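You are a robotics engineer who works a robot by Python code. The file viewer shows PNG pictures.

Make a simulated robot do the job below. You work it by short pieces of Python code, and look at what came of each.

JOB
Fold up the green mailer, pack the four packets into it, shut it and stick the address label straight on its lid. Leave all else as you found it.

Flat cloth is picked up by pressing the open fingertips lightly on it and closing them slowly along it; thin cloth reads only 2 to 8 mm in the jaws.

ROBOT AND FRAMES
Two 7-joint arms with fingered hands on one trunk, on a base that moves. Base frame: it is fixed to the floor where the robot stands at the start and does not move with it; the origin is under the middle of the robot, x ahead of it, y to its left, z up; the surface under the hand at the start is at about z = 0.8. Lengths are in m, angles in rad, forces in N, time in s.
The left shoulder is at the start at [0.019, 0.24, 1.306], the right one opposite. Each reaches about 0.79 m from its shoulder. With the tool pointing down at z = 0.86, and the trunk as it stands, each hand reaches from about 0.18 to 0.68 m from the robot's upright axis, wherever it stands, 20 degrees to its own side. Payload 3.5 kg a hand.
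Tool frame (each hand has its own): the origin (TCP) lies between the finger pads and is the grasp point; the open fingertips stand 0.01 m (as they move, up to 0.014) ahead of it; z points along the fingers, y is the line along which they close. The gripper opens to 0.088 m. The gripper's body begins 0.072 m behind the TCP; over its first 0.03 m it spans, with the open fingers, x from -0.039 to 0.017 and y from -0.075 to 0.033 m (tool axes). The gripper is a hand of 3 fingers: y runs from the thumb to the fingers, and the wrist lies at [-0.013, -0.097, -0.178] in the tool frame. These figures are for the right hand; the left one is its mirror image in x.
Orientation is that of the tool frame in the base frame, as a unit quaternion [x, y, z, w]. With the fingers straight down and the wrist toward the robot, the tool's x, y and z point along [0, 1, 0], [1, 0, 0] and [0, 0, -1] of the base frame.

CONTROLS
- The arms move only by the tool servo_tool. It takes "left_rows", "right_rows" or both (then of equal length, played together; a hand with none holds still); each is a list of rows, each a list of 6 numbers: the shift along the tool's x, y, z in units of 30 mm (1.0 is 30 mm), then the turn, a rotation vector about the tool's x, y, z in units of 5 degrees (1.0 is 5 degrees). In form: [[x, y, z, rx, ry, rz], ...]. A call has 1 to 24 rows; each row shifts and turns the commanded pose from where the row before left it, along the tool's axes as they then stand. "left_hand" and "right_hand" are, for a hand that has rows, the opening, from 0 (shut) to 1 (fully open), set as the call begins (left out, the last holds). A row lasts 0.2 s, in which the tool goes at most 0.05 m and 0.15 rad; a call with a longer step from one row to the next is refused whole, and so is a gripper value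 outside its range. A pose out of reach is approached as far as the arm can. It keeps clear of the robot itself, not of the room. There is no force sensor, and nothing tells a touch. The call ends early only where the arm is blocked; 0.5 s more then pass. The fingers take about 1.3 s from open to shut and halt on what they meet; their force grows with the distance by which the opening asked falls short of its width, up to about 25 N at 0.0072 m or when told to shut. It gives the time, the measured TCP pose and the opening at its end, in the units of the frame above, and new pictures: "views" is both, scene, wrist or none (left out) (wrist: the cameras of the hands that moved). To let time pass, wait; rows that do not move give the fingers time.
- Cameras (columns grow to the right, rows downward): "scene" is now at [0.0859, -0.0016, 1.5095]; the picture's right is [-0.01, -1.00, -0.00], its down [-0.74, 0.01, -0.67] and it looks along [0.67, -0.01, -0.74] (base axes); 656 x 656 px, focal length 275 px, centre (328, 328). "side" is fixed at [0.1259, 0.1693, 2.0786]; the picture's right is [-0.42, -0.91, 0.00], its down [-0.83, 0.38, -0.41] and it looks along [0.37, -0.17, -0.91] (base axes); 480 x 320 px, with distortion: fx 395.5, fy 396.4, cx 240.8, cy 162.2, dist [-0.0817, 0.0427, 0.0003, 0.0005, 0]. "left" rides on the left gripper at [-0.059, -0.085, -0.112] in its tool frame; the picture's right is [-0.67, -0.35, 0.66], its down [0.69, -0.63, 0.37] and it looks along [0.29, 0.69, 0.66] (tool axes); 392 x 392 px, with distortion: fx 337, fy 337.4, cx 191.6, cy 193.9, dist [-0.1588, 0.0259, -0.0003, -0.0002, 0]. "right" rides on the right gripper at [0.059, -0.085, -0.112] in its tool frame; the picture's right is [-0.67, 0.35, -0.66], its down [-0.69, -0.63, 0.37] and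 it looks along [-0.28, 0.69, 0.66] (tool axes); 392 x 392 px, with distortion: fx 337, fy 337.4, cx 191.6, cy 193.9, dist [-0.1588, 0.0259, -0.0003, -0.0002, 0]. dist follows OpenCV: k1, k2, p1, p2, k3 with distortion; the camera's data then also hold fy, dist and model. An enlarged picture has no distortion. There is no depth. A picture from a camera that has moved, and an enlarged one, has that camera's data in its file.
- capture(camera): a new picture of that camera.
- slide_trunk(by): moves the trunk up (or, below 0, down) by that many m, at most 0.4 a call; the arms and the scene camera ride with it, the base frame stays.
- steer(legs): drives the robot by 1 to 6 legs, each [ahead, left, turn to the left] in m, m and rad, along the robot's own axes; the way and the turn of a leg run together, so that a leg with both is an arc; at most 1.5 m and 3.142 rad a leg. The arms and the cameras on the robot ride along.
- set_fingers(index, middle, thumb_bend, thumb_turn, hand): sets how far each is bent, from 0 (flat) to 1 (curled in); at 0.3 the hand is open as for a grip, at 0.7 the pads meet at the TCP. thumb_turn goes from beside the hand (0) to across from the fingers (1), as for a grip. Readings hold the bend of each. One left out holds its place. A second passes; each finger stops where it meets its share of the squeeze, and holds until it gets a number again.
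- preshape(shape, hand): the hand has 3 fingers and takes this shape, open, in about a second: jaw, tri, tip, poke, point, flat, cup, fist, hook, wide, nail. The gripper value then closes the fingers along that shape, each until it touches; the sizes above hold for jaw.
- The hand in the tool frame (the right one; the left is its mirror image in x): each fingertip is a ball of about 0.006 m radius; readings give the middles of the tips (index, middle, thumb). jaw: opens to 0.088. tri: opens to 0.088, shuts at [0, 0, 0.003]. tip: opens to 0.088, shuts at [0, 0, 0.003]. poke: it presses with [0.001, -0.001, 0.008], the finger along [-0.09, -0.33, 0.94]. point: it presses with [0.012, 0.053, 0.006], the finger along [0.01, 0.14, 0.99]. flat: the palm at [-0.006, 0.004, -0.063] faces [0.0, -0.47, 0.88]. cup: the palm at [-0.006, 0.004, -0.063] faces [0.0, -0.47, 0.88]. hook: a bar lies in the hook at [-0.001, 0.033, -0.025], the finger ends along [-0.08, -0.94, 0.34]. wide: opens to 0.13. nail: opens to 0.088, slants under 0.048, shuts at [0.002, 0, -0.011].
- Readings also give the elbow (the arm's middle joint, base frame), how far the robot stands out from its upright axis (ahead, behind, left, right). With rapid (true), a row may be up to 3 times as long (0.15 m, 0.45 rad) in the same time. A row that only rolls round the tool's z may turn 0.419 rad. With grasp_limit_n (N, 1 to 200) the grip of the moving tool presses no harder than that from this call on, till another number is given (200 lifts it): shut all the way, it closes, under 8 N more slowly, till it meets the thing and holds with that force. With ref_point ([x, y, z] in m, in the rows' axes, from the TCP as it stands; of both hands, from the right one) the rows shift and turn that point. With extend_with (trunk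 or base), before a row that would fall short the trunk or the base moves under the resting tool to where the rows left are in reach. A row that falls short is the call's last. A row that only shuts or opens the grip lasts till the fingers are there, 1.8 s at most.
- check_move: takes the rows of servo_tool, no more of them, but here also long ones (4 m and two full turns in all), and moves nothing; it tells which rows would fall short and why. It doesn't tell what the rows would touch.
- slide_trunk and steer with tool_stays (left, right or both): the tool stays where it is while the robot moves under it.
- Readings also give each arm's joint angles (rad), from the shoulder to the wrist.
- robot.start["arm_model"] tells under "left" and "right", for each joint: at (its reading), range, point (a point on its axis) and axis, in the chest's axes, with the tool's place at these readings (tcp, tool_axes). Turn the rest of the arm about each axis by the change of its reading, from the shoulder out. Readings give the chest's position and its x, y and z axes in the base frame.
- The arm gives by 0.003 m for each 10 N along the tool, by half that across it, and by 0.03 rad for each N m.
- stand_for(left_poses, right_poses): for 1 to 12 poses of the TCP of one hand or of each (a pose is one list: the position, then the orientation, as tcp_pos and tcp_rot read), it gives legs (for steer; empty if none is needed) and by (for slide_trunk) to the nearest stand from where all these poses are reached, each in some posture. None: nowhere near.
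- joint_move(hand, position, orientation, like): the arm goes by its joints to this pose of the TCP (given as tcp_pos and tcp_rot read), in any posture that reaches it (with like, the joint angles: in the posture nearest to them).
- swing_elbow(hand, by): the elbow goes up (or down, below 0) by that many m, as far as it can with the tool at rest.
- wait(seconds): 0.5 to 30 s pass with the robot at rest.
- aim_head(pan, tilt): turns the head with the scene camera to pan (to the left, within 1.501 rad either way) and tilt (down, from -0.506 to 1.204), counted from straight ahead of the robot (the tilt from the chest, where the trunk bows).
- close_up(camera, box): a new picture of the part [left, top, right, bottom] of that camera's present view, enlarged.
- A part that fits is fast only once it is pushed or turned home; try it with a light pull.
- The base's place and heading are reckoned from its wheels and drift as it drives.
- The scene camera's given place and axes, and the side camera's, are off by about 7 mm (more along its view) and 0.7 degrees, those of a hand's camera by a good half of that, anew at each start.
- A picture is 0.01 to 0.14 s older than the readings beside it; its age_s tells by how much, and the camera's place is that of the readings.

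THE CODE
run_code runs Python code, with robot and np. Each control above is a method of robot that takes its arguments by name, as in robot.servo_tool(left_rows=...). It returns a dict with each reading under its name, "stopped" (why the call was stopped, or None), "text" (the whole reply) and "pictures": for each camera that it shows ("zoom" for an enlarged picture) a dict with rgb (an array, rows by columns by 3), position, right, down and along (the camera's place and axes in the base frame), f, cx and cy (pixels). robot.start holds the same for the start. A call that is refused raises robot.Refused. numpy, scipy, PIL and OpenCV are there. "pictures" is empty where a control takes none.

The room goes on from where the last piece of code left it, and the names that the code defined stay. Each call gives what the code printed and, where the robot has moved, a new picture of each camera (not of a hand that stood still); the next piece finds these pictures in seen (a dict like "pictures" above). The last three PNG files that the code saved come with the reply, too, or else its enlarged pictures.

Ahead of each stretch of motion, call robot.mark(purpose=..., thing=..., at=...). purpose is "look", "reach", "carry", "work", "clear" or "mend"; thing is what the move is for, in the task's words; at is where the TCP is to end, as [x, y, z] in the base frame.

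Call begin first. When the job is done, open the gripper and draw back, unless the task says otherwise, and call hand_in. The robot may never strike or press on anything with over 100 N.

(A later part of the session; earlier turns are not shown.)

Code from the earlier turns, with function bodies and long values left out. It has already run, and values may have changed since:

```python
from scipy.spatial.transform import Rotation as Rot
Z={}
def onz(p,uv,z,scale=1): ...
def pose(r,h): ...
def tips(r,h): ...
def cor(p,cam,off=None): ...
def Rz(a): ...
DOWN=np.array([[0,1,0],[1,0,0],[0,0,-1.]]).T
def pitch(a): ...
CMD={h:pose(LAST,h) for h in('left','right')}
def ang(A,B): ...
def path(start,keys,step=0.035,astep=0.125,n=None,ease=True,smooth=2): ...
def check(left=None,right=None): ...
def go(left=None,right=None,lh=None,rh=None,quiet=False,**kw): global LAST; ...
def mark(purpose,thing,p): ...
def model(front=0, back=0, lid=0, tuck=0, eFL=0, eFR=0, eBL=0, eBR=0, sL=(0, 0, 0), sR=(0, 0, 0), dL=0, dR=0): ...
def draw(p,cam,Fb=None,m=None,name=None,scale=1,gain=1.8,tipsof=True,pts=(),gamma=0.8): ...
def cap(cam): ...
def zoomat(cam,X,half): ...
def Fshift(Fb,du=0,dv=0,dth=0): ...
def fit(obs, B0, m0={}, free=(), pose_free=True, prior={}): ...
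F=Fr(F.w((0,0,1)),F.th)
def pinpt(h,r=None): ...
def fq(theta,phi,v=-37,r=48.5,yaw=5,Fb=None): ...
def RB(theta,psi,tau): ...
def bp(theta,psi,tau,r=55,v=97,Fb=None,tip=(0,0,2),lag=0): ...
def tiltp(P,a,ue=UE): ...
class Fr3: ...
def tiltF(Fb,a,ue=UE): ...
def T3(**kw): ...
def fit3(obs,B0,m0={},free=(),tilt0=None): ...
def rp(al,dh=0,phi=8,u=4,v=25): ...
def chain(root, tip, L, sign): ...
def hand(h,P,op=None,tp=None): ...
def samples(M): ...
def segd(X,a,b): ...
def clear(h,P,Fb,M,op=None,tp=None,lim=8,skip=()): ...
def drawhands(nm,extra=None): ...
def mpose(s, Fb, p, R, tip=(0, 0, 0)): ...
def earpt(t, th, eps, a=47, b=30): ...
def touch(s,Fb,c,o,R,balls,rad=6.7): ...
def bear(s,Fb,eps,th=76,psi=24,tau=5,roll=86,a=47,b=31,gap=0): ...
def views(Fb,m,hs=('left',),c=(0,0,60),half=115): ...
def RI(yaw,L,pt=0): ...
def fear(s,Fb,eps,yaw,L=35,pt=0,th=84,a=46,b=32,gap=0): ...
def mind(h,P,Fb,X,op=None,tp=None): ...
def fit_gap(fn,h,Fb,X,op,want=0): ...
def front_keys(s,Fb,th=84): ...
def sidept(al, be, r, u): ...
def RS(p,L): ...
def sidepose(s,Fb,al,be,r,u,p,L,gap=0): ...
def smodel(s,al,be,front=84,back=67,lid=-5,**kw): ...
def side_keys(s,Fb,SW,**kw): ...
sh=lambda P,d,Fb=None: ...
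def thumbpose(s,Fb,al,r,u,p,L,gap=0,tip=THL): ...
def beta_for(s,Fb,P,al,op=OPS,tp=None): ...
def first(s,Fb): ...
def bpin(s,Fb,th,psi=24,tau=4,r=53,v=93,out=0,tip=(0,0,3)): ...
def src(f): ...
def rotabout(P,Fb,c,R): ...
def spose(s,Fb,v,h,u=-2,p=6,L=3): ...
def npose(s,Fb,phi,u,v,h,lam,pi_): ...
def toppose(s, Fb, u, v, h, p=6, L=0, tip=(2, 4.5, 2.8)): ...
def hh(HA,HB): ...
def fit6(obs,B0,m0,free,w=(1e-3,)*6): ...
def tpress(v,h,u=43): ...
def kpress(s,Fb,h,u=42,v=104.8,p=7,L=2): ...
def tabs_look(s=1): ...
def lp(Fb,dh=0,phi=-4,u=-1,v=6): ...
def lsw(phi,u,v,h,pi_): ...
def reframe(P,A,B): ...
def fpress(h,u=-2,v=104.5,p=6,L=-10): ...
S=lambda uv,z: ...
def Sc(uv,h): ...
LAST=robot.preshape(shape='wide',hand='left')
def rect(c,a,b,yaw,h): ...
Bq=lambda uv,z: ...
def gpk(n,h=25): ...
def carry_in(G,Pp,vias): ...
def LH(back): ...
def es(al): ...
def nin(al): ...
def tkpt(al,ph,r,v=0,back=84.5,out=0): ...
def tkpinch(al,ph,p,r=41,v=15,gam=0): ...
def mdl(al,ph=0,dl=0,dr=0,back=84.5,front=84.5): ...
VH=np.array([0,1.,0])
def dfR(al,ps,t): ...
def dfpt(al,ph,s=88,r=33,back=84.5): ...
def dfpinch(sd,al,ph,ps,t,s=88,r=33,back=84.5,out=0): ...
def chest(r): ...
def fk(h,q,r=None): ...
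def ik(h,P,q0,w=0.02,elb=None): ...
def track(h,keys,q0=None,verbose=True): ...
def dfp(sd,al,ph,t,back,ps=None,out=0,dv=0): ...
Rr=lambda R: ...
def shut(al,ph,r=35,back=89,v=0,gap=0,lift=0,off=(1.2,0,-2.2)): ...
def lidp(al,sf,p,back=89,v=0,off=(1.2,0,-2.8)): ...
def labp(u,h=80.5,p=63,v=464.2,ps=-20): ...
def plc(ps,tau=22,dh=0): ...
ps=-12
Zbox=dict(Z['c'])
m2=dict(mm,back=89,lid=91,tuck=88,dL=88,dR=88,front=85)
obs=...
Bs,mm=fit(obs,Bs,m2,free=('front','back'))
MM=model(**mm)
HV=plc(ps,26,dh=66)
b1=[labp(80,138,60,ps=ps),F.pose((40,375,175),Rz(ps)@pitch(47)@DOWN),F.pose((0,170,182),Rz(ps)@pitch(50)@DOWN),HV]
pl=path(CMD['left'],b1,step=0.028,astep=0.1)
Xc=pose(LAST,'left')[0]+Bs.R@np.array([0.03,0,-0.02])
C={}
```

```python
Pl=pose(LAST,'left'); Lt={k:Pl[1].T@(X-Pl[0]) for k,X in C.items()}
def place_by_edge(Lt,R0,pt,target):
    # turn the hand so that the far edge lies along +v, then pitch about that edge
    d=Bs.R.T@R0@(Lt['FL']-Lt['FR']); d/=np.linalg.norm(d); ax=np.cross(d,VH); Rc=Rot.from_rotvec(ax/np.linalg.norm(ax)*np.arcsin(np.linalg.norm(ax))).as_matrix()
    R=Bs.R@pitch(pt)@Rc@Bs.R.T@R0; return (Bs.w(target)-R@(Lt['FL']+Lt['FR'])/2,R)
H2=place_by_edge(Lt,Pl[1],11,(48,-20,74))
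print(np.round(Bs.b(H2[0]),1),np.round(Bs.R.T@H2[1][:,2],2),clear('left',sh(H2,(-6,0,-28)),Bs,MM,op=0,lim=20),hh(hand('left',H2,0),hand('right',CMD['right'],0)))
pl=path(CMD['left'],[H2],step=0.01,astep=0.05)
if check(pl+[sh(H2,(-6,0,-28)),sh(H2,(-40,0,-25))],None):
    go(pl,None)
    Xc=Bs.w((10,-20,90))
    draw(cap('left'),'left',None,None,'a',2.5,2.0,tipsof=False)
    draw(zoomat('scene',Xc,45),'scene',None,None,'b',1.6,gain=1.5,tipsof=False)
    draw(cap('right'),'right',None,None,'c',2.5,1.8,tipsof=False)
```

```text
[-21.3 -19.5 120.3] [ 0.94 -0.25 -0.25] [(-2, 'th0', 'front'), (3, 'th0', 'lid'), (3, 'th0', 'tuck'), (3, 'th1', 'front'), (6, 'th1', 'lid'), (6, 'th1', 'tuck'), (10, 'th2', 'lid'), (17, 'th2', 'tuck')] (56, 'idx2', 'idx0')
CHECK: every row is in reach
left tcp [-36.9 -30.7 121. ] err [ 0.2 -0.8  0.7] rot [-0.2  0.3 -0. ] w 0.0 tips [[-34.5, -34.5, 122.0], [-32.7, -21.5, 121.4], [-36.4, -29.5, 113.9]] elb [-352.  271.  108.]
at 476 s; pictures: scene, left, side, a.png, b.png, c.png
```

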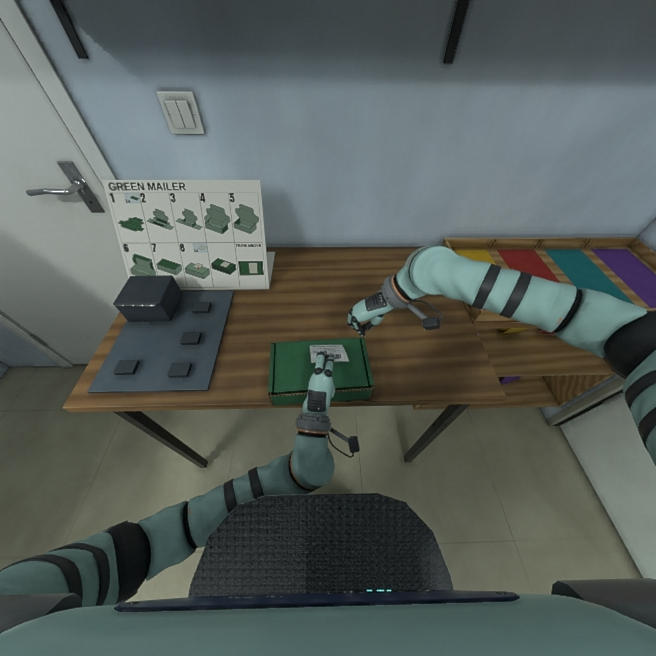

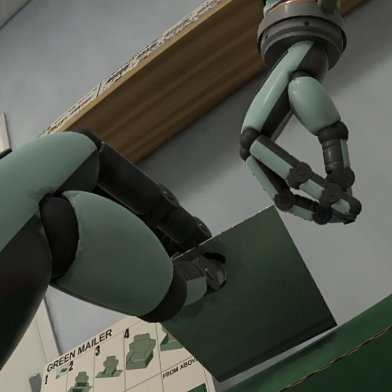

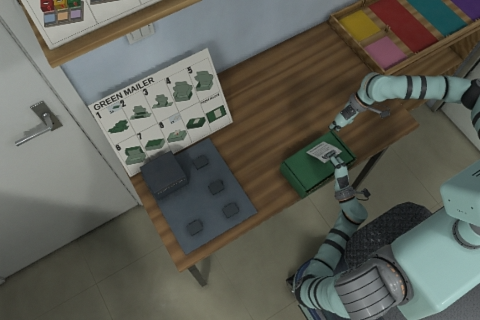

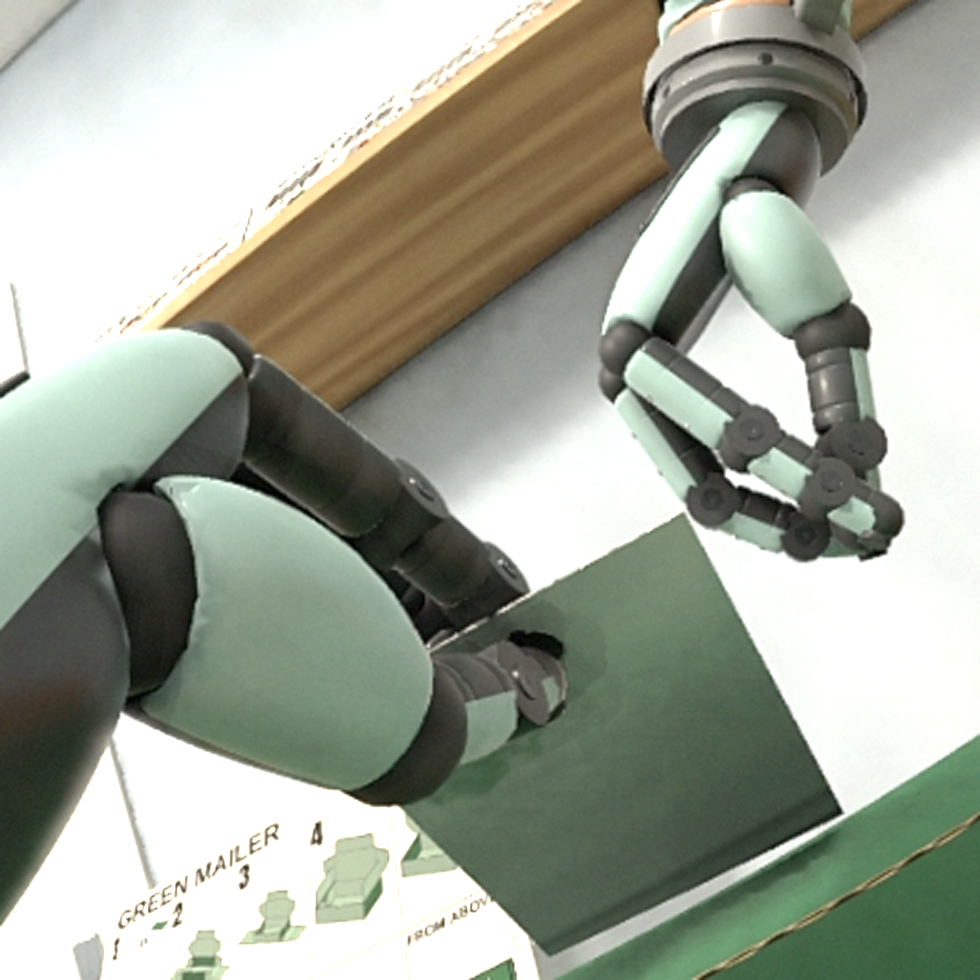

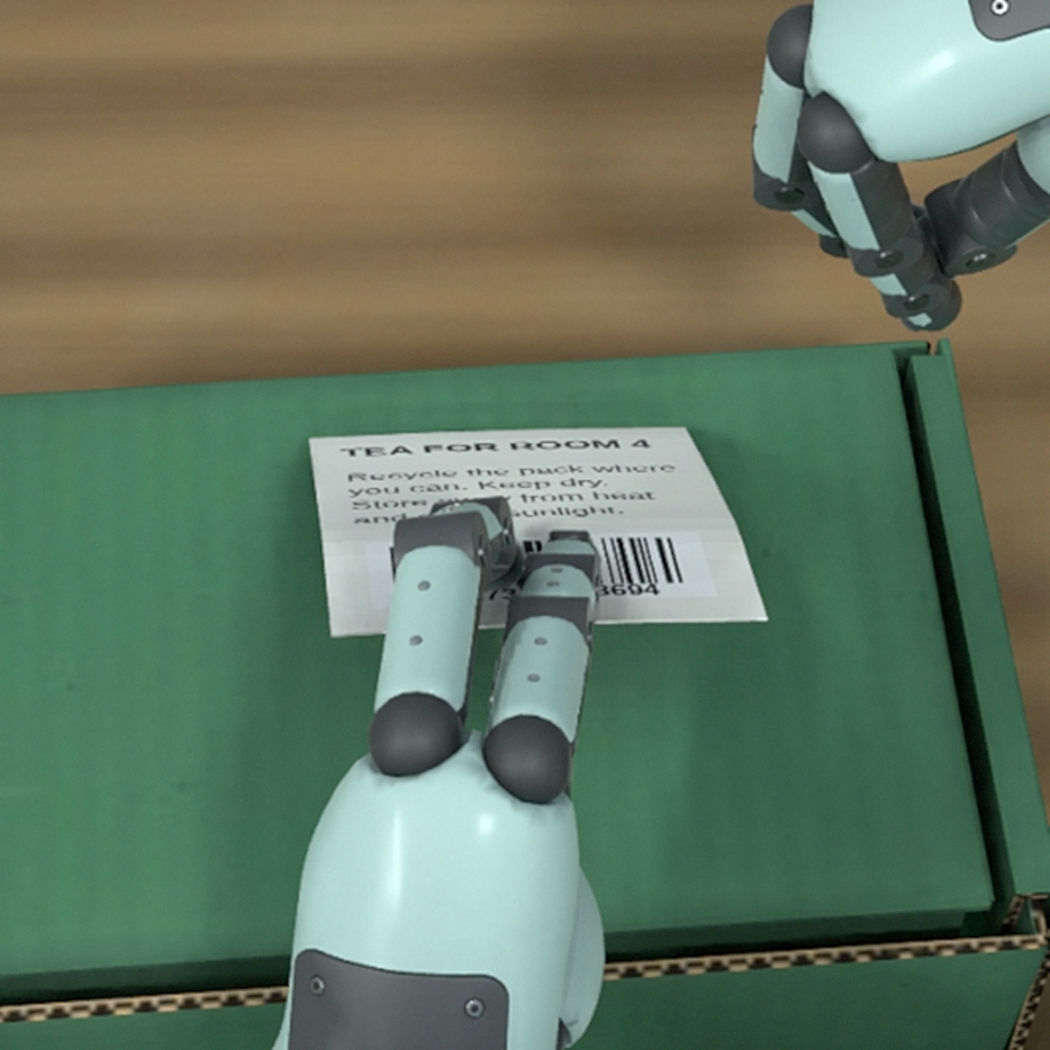

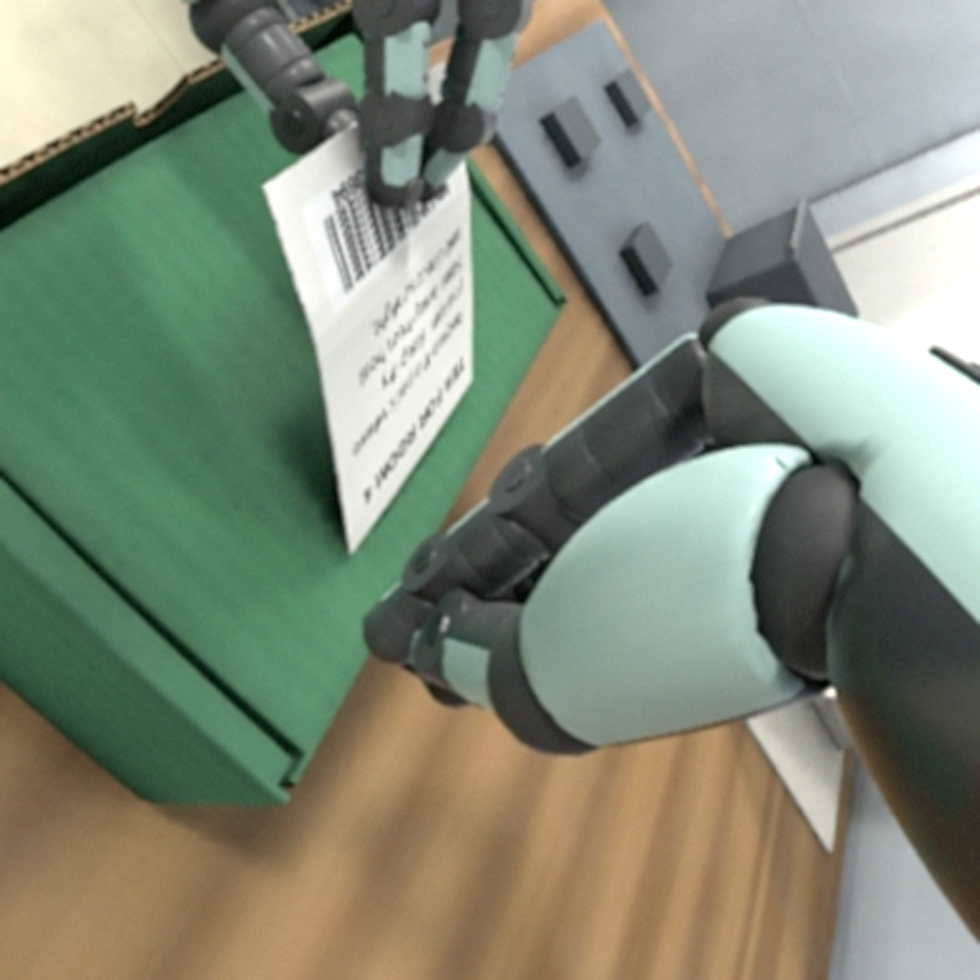

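```python
X=Bs.w((10,-20,80))
p=zoomat('scene',X,56); draw(p,'scene',Bs,None,'b',1,1.3)
print(p['rgb'].shape)
p=cap('left'); draw(p,'left',Bs,None,'a',2.5,1.3)
p=cap('right'); draw(p,'right',Bs,None,'c',2.5,1.3)
```

```text
(656, 656, 3)
at 476 s; pictures: b.png, a.png, c.png
```

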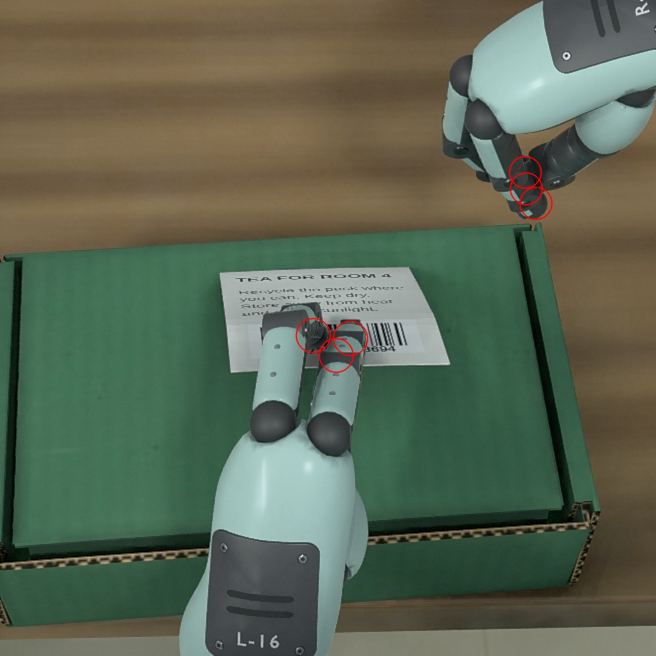

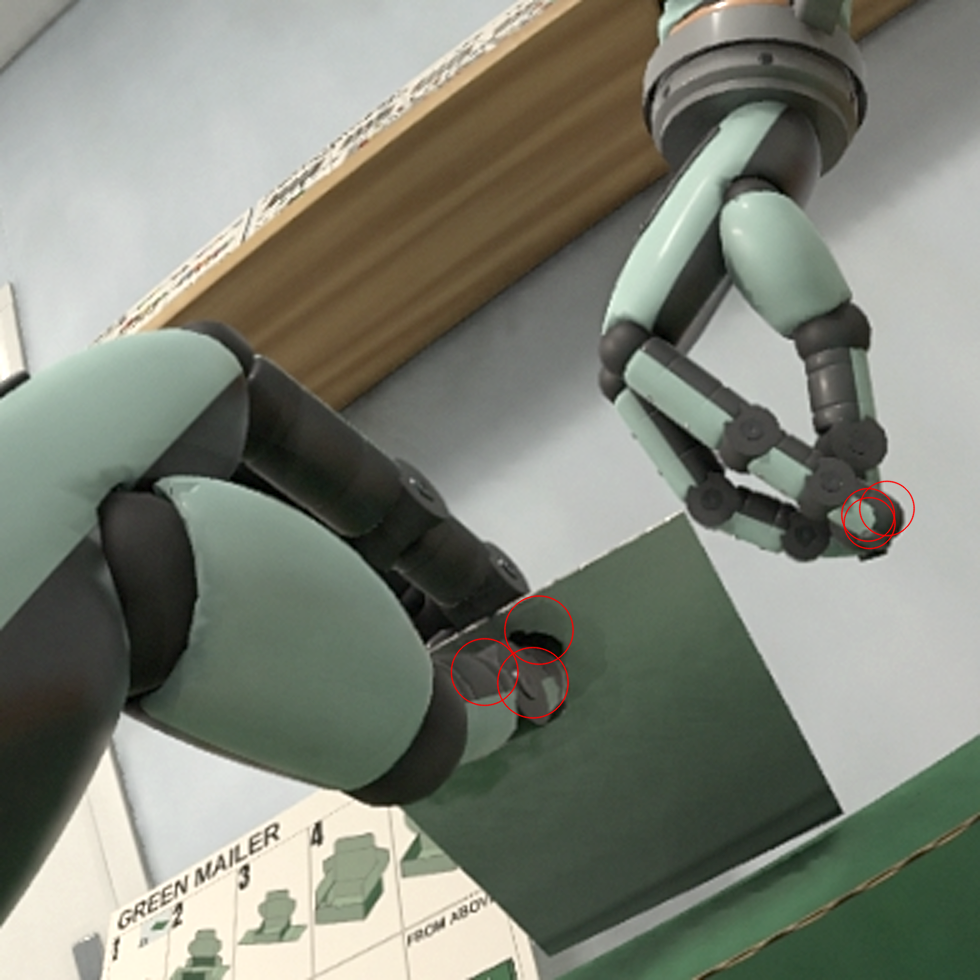

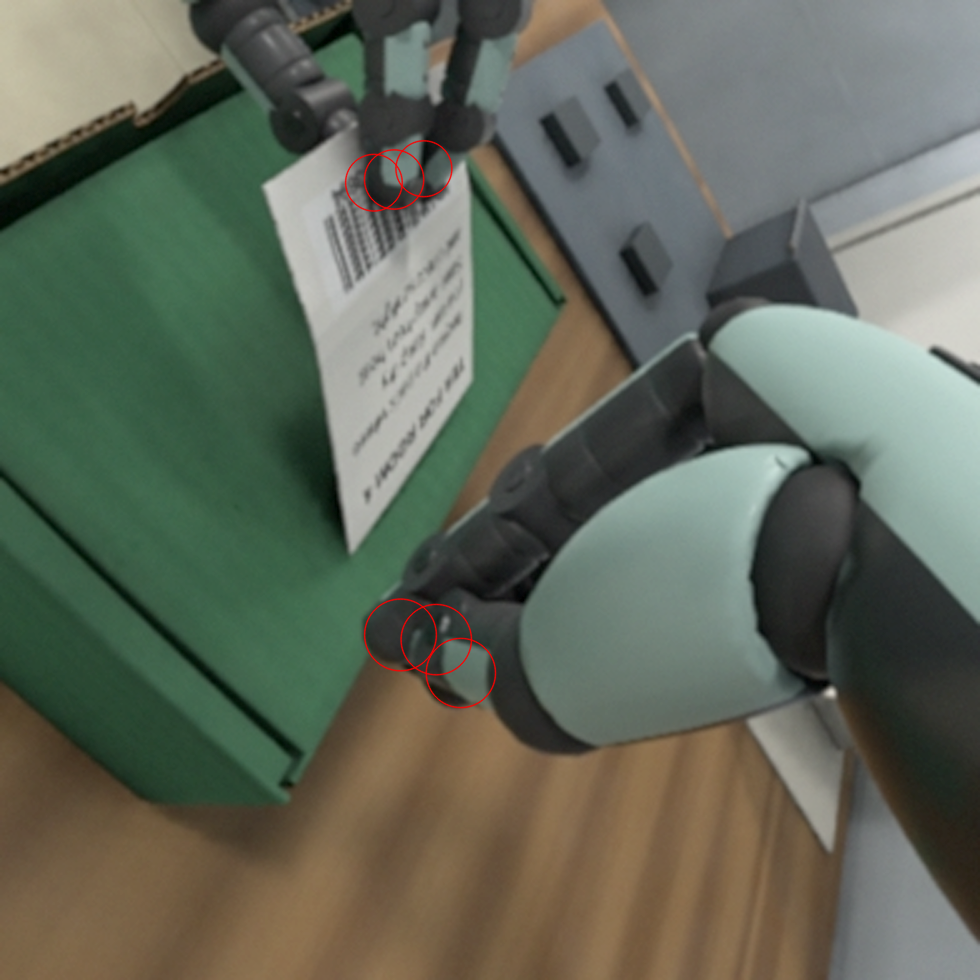

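```python
FRc=T3(a=(845,814),b=(410,267),c=(352,555)); FLc=T3(a=(549,955),b=(220,271),c=(471,383)); NRc=T3(a=(683,515),b=(450,364),c=(263,186))
for n,X in (('FR',FRc),('FL',FLc),('NR',NRc)): print(n,np.round(Bs.b(X),1))
print('edge',np.round(Bs.b(FLc)-Bs.b(FRc),1), np.linalg.norm(FLc-FRc), np.linalg.norm(NRc-FRc))
# lid back edge on the plane h=66
zb=Z['b']; q=cor(zb,'scene')
for uv in [(22,255),(250,241),(517,227),(14,546),(562,508)]:
    print(uv,np.round(Bs.b(onz(q,uv,0.8665)),1))
for uv in [(220,271),(410,267)]:
    print(uv,[np.round(Bs.b(onz(q,uv,z)),1) for z in (0.8665,0.872)])
q=cor(Z['c'],'right')
for uv in [(303,757),(563,300),(0,470)]:
    print(uv,np.round(Bs.b(onz(q,uv,0.8665,2.5)),1))
print(np.round(Bs.b(pose(LAST,'left')[0]),1),[np.round(Bs.b(t),1) for t in tips(LAST,'left')])
print(np.round(Bs.b(pose(LAST,'right')[0]),1),[np.round(Bs.b(t),1) for t in tips(LAST,'right')])
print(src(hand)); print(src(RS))
```

```text
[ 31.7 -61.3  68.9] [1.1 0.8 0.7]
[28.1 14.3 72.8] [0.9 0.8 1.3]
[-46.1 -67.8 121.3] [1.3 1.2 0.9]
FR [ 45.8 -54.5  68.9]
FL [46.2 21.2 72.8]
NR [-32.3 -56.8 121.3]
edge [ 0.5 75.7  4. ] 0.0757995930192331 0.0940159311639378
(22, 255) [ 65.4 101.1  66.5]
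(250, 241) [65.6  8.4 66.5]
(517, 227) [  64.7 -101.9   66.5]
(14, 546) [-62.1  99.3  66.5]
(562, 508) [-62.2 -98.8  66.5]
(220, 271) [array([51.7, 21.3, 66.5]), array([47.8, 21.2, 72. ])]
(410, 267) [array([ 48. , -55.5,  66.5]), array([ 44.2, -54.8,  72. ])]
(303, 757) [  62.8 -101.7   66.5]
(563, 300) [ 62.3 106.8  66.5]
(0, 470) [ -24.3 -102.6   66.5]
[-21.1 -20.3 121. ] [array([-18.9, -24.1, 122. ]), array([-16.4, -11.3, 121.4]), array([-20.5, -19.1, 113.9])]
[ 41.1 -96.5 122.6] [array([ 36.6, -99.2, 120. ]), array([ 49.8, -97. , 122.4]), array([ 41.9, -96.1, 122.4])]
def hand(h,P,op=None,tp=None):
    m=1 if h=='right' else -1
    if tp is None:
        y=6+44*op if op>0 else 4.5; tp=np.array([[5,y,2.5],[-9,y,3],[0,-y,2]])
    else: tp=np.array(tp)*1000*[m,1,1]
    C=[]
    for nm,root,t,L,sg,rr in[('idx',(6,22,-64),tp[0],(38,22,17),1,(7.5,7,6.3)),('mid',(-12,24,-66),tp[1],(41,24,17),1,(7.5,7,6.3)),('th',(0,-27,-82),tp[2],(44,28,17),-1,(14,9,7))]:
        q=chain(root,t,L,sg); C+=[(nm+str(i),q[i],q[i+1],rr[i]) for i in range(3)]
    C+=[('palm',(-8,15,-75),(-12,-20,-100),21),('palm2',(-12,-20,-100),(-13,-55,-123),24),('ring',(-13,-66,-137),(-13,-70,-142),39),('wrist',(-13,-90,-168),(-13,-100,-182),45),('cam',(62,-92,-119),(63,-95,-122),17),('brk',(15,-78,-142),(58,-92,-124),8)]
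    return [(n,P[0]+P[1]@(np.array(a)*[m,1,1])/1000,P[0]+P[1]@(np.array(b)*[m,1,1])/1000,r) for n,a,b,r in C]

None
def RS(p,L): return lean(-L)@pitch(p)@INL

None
at 476 s; pictures: none, as the robot has not moved
```

```python
Pm=pose(LAST,'left')
Lt={n:CMD['left'][1].T@(X-CMD['left'][0]) for n,X in (('FL',FLc),('FR',FRc),('NR',NRc))}
H3=place_by_edge(Lt,CMD['left'][1],0,(48,-20,67.5))
print(np.round(Bs.b(H3[0]),1), np.round(Bs.R.T@H3[1],3), np.degrees(ang(H3[1],CMD['left'][1])))
v3=Bs.b(H3[0])[1]
def lay(u,h,pt): return (Bs.w((u,v3,h)),Bs.R@pitch(pt)@Bs.R.T@H3[1])
print(np.round(Bs.R.T@lay(0,0,20)[1][:,2],2),np.round(Bs.R.T@lay(0,0,-20)[1][:,2],2))
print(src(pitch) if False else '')
tpL=[(CMD['left'][1].T@(t-Pm[0])) for t in tips(LAST,'left')]
print(np.round(np.array(tpL)*1000,1))
```

```text
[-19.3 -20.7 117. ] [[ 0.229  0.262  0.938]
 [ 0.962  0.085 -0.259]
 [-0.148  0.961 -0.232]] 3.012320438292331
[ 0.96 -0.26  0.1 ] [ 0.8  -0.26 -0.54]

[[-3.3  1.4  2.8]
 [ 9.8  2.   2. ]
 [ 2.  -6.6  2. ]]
at 476 s; pictures: none, as the robot has not moved
```

```python
H4=lay(-26,105,-9); H5=lay(-29,94,-18)
pl=path(CMD['left'],[H3,H4,H5],step=0.006,astep=0.05)
print(len(pl)); check(left=pl)
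MMb=model(mm) if False else MM
for P in (H3,H4,H5): print(clear('left',P,Bs,MM,tp=tpL,lim=16), np.round(Bs.b(P[0]+P[1]@tpL[2]),1))
PR=mpose(-1,Bs,(38,20,75),RS(8,0))
print(clear('right',PR,Bs,MM,op=0,lim=12))
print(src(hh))
tpR=[(pose(LAST,'right')[1].T@(t-pose(LAST,'right')[0])) for t in tips(LAST,'right')]
print(np.round(np.array(tpR)*1000,1))
for a in (8,0,-8,-14):
    R=mpose(-1,Bs,(38,20,75),RS(a,0))[1]; print(a,np.round([Bs.R.T@R@t*1000 for t in tpR],1).tolist())
for a in (-8,8,14):
    R=mpose(-1,Bs,(38,20,75),RS(8,a))[1]; print('L',a,np.round([Bs.R.T@R@t*1000 for t in tpR],1).tolist())
```

```text
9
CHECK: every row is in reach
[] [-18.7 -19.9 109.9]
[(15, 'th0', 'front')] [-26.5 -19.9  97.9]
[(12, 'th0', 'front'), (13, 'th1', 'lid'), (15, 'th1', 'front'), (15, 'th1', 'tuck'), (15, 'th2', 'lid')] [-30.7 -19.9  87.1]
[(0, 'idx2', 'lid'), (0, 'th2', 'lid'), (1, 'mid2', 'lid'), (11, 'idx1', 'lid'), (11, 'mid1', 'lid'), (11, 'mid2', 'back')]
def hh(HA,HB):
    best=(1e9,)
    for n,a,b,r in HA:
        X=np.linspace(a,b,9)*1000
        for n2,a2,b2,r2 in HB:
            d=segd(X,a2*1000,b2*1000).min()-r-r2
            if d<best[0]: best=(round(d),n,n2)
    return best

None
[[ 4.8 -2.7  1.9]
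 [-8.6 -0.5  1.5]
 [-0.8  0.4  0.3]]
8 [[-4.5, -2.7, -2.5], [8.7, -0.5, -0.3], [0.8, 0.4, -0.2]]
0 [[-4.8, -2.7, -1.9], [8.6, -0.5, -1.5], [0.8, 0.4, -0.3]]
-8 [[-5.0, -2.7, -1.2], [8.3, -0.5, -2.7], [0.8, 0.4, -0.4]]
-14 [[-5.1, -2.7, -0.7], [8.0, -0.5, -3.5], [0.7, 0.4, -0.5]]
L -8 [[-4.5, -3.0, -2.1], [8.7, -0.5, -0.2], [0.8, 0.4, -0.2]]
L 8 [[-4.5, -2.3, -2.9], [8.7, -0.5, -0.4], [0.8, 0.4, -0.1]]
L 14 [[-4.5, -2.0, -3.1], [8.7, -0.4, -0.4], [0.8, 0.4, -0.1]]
at 476 s; pictures: scene, side
```

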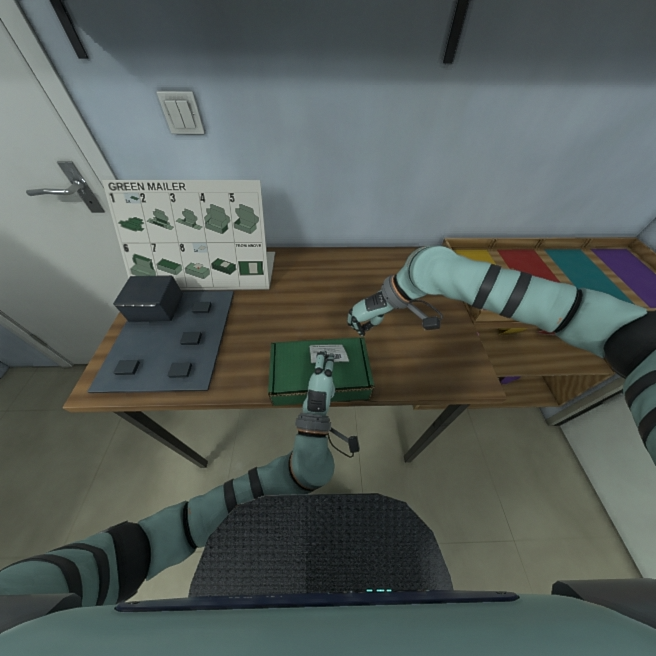

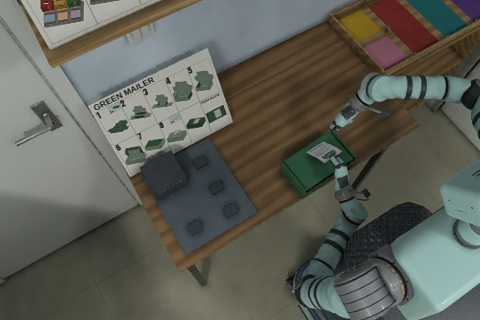

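```python
mark('carry','address label',H5)
go(left=pl,views='none')
def look3(X=None,half=50):
    X=Bs.w((5,-20,72)) if X is None else X
    p=zoomat('scene',X,half); draw(p,'scene',Bs,None,'b',1.5,1.3,tipsof=False)
    p=cap('left'); draw(p,'left',Bs,None,'a',2.5,1.3,tipsof=False)
    p=cap('right'); draw(p,'right',Bs,None,'c',2.5,1.3,tipsof=False)
look3()
```

```text
left tcp [-46.5 -32.6  92.9] err [-1.8 -1.  -1.1] rot [-0.  -0.1  0.3] w 0.0 tips [[-44.6, -41.2, 94.1], [-40.8, -23.3, 92.2], [-48.8, -33.9, 87.2]] elb [-380.  264.  104.]
at 478 s; pictures: scene, left, side, b.png, a.png, c.png
```

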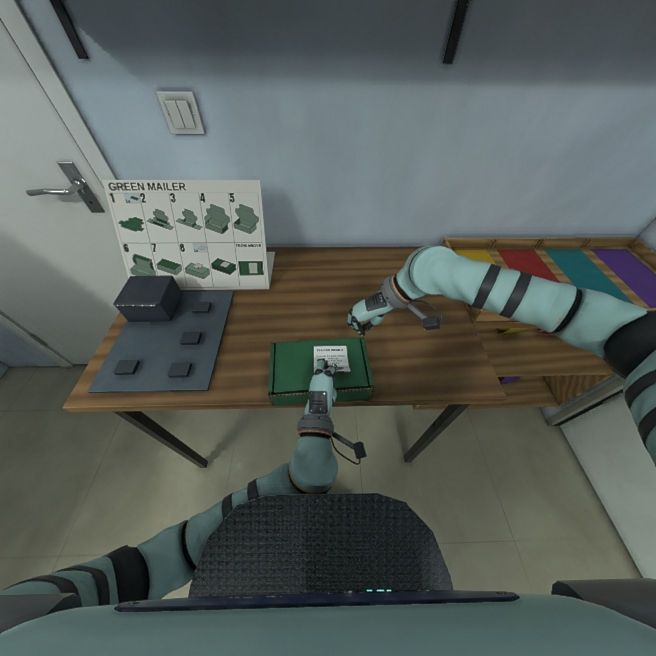

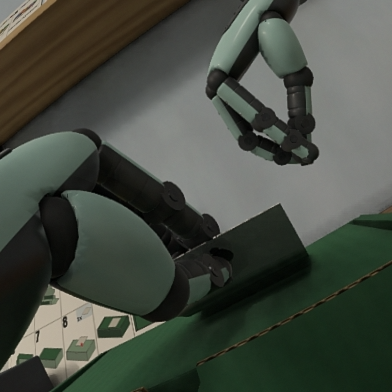

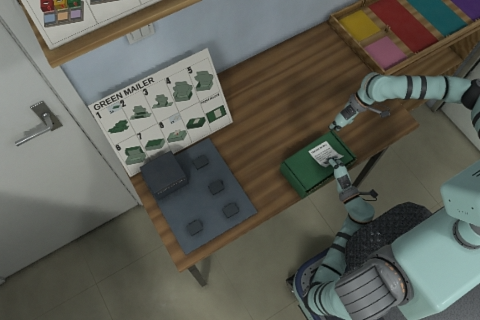

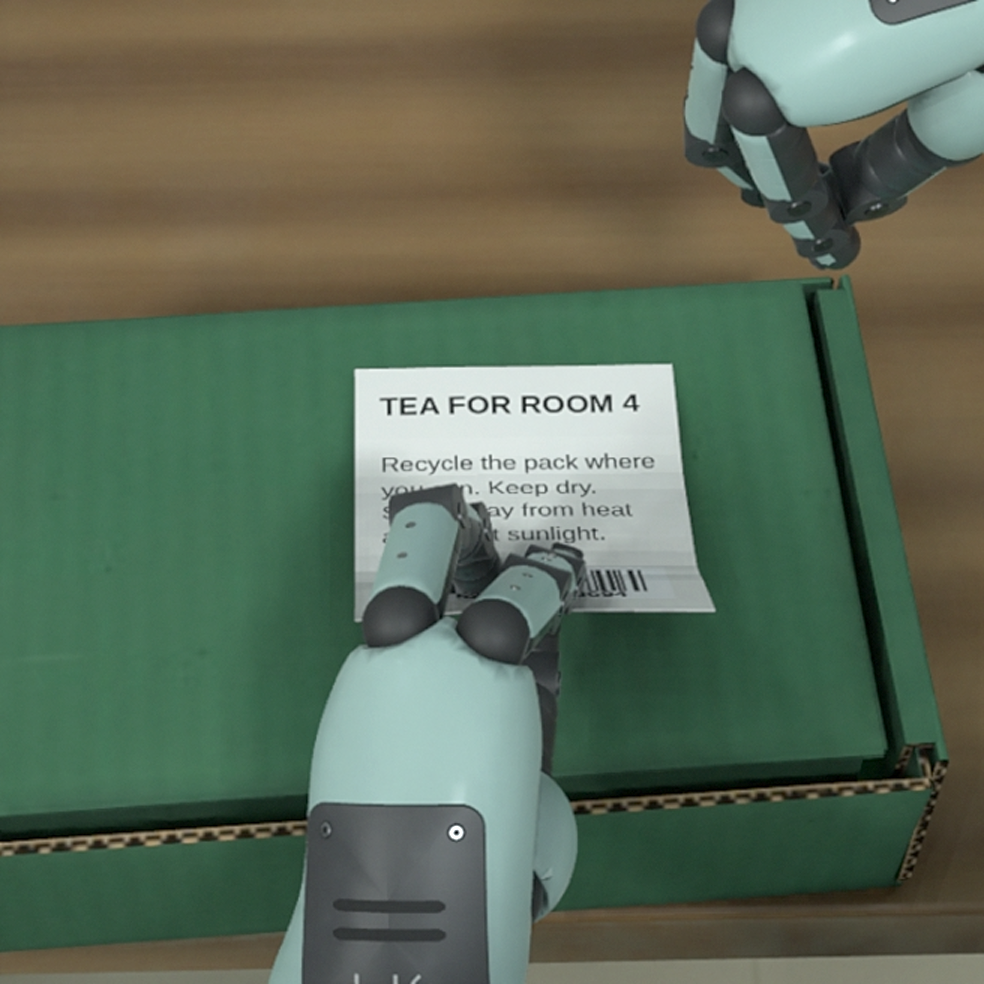

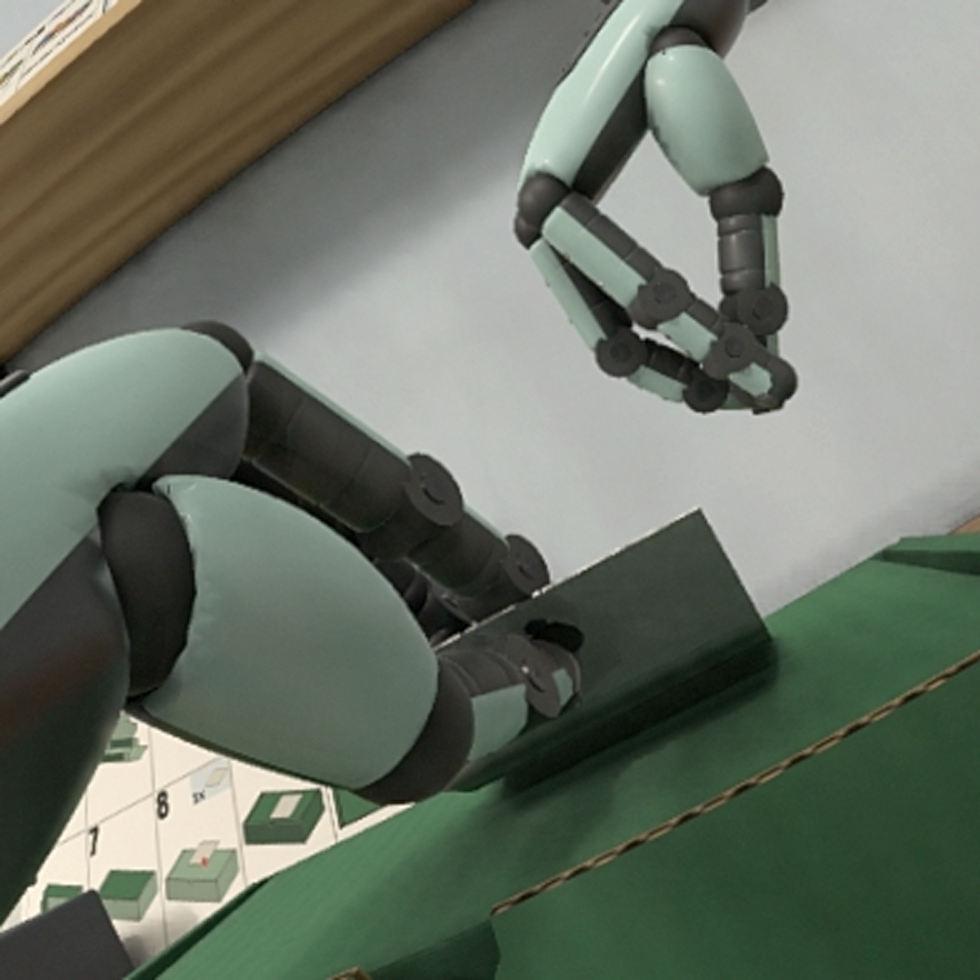

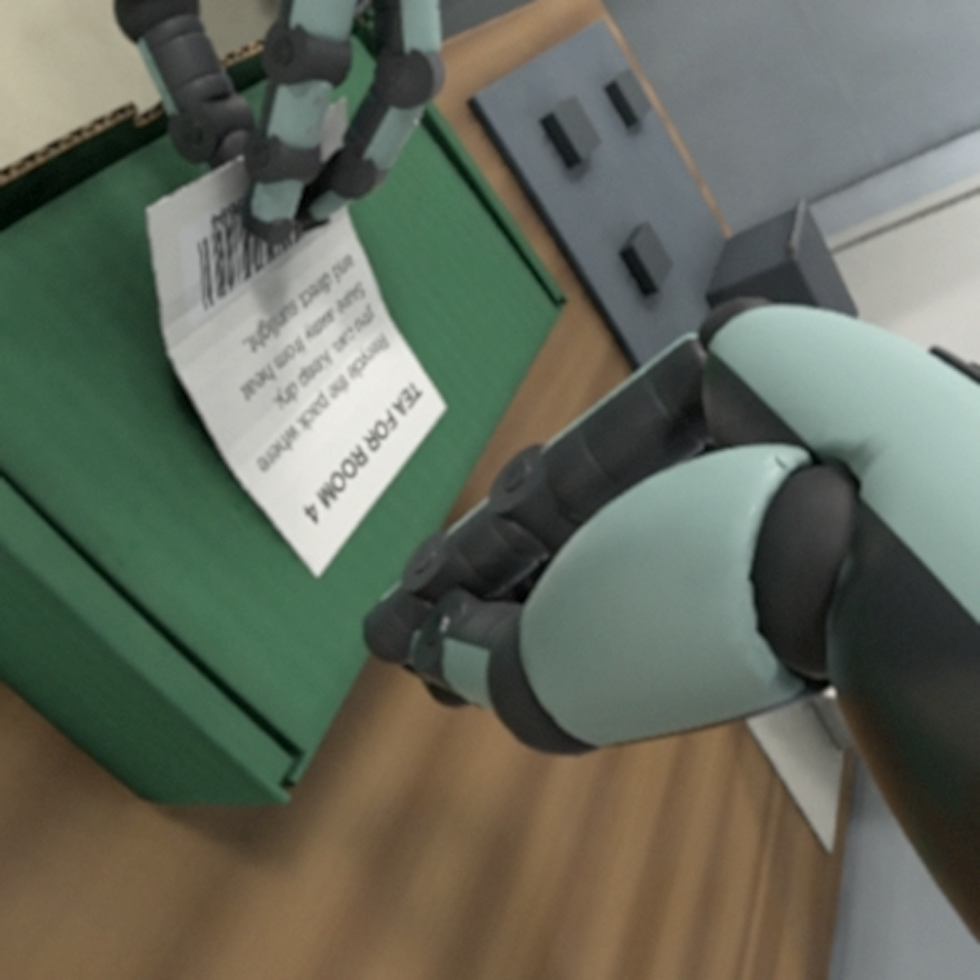

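```python
FRc=T3(b=(672,364),c=(317,577)); FLc=T3(b=(354,369),c=(448,405)); NRc=T3(a=(700,510),b=(716,612),c=(146,208)); NLc=T3(b=(355,622),c=(346,99))
for n,X in (('FR',FRc),('FL',FLc),('NR',NRc),('NL',NLc)): print(n,np.round(Bs.b(X),1))
def yawof(a,b): d=Bs.b(b)-Bs.b(a); return np.degrees(np.arctan2(-d[0],d[1]))
print('far yaw',yawof(FRc,FLc),'near yaw',yawof(NRc,NLc))
q=cor(Z['b'],'scene'); f=lambda uv:onz(q,uv,0.8665,1.5)
print([np.round(Bs.b(f(uv)),1) for uv in [(672,364),(354,369),(802,279),(0,326),(884,754),(0,815),(354,460),(682,450)]])
print('scene: label',yawof(f((672,364)),f((354,369))),'back',yawof(f((802,279)),f((0,326))),'front',yawof(f((884,754)),f((0,815))))
q=cor(Z['c'],'right'); g=lambda uv:onz(q,uv,0.8665,2.5)
print('right: label',yawof(g((317,577)),g((448,405))),'back',yawof(g((303,757)),g((563,300))),[np.round(Bs.b(g(uv)),1) for uv in [(317,577),(448,405),(230,468),(385,305)]])
print(LAST['text'])
```

```text
[ 28.8 -72.3  66.5] [0.7 0.7]
[28.2  4.  67.6] [0.5 0.5]
[-56.7 -72.8  98.6] [1.  1.  0.6]
[-57.4   2.5  99.4] [0.2 0.2]
FR [ 42.3 -65.3  66.5]
FL [45.8 10.9 67.6]
NR [-43.1 -61.2  98.6]
NL [-39.8  13.9  99.4]
far yaw -2.6647681049696548 near yaw -2.523880710954688
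[array([ 43. , -65.2,  66.5]), array([47.2, 11. , 66.5]), array([  65.8, -100.3,   66.5]), array([66.1, 95.7, 66.5]), array([-62.1, -98.7,  66.5]), array([-61.9,  91.7,  66.5]), array([21.5, 12.2, 66.5]), array([ 18.6, -64.6,  66.5])]
scene: label -3.129301287821355 back -0.06532265922772103 front -0.056432475753592726
right: label -3.094571040193964 back 0.12681703342009074 [array([ 41.6, -65.7,  66.5]), array([45.8, 11.8, 66.5]), array([  8.6, -63. ,  66.5]), array([11. , 16.8, 66.5])]
t: 477.7
left_tcp_pos: [0.4915, -0.3209, 0.8929]
left_tcp_rot: [0.575, 0.651, 0.279, 0.409]
left_gripper_width: 0.0
left_shape: wide
left_bend: [0.71, 0.71, 0.68, 1.0]
left_fingertips: [[-0.0084, 0.001, 0.0028], [0.0098, 0.0036, 0.0032], [-0.0004, -0.0061, 0.0013]]
left_joint angles: [0.154, 0.187, -1.03, 1.799, -1.148, -1.168, 2.047]
left_elbow: [0.1241, -0.0671, 0.9035]
right_tcp_pos: [0.5753, -0.3821, 0.9227]
right_tcp_rot: [-0.088, 0.994, 0.007, 0.072]
right_gripper_width: 0.0
right_shape: jaw
right_bend: [0.72, 0.72, 0.74, 1.0]
right_fingertips: [[0.0048, -0.0027, 0.0019], [-0.0086, -0.0005, 0.0015], [-0.0008, 0.0004, 0.0003]]
right_joint angles: [1.124, 0.881, -1.122, 1.648, 1.97, -1.072, -0.569]
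right_elbow: [0.4186, -0.7185, 1.1347]
left joints allow a turn about the tool's z of: [3.142, -0.524]
trunk travel left (down, up): [-0.28, 0.175]
robot x, y, heading: [0.0812, -0.3492, 0.111]
stands out: [0.536, 0.23, 0.331, 0.473]
chest position: [0.0792, -0.3478, 1.2043]
chest axes: [[0.99, 0.113, -0.0845], [-0.1134, 0.9936, 0.0007], [0.084, 0.0089, 0.9964]]
head pan, tilt: [-0.009, 0.815]
at 478 s; pictures: none, as the robot has not moved
```

```python
H6=sh(rotabout(CMD['left'],Bs,(-31,-24,92),Rz(3.1)),(1,1.5,0.5),Bs)
print(np.round(Bs.b(H6[0]),1), np.round(Rot.from_matrix(H6[1]@CMD['left'][1].T).as_rotvec(degrees=True),2))
mark('carry','address label',H6)
go(left=path(CMD['left'],[H6],n=3),views='none')
look3()
```

```text
[-28.2 -19.1  94.5] [-0.   0.   3.1]
left tcp [-44.3 -31.   96.3] err [-0.3 -1.1  1.8] rot [ 0.   0.2 -0.2] w 0.0 tips [[-41.4, -33.2, 97.2], [-40.8, -21.4, 94.4], [-46.0, -32.8, 90.3]] elb [-385.  250.  102.]
at 479 s; pictures: scene, side, b.png, a.png, c.png
```

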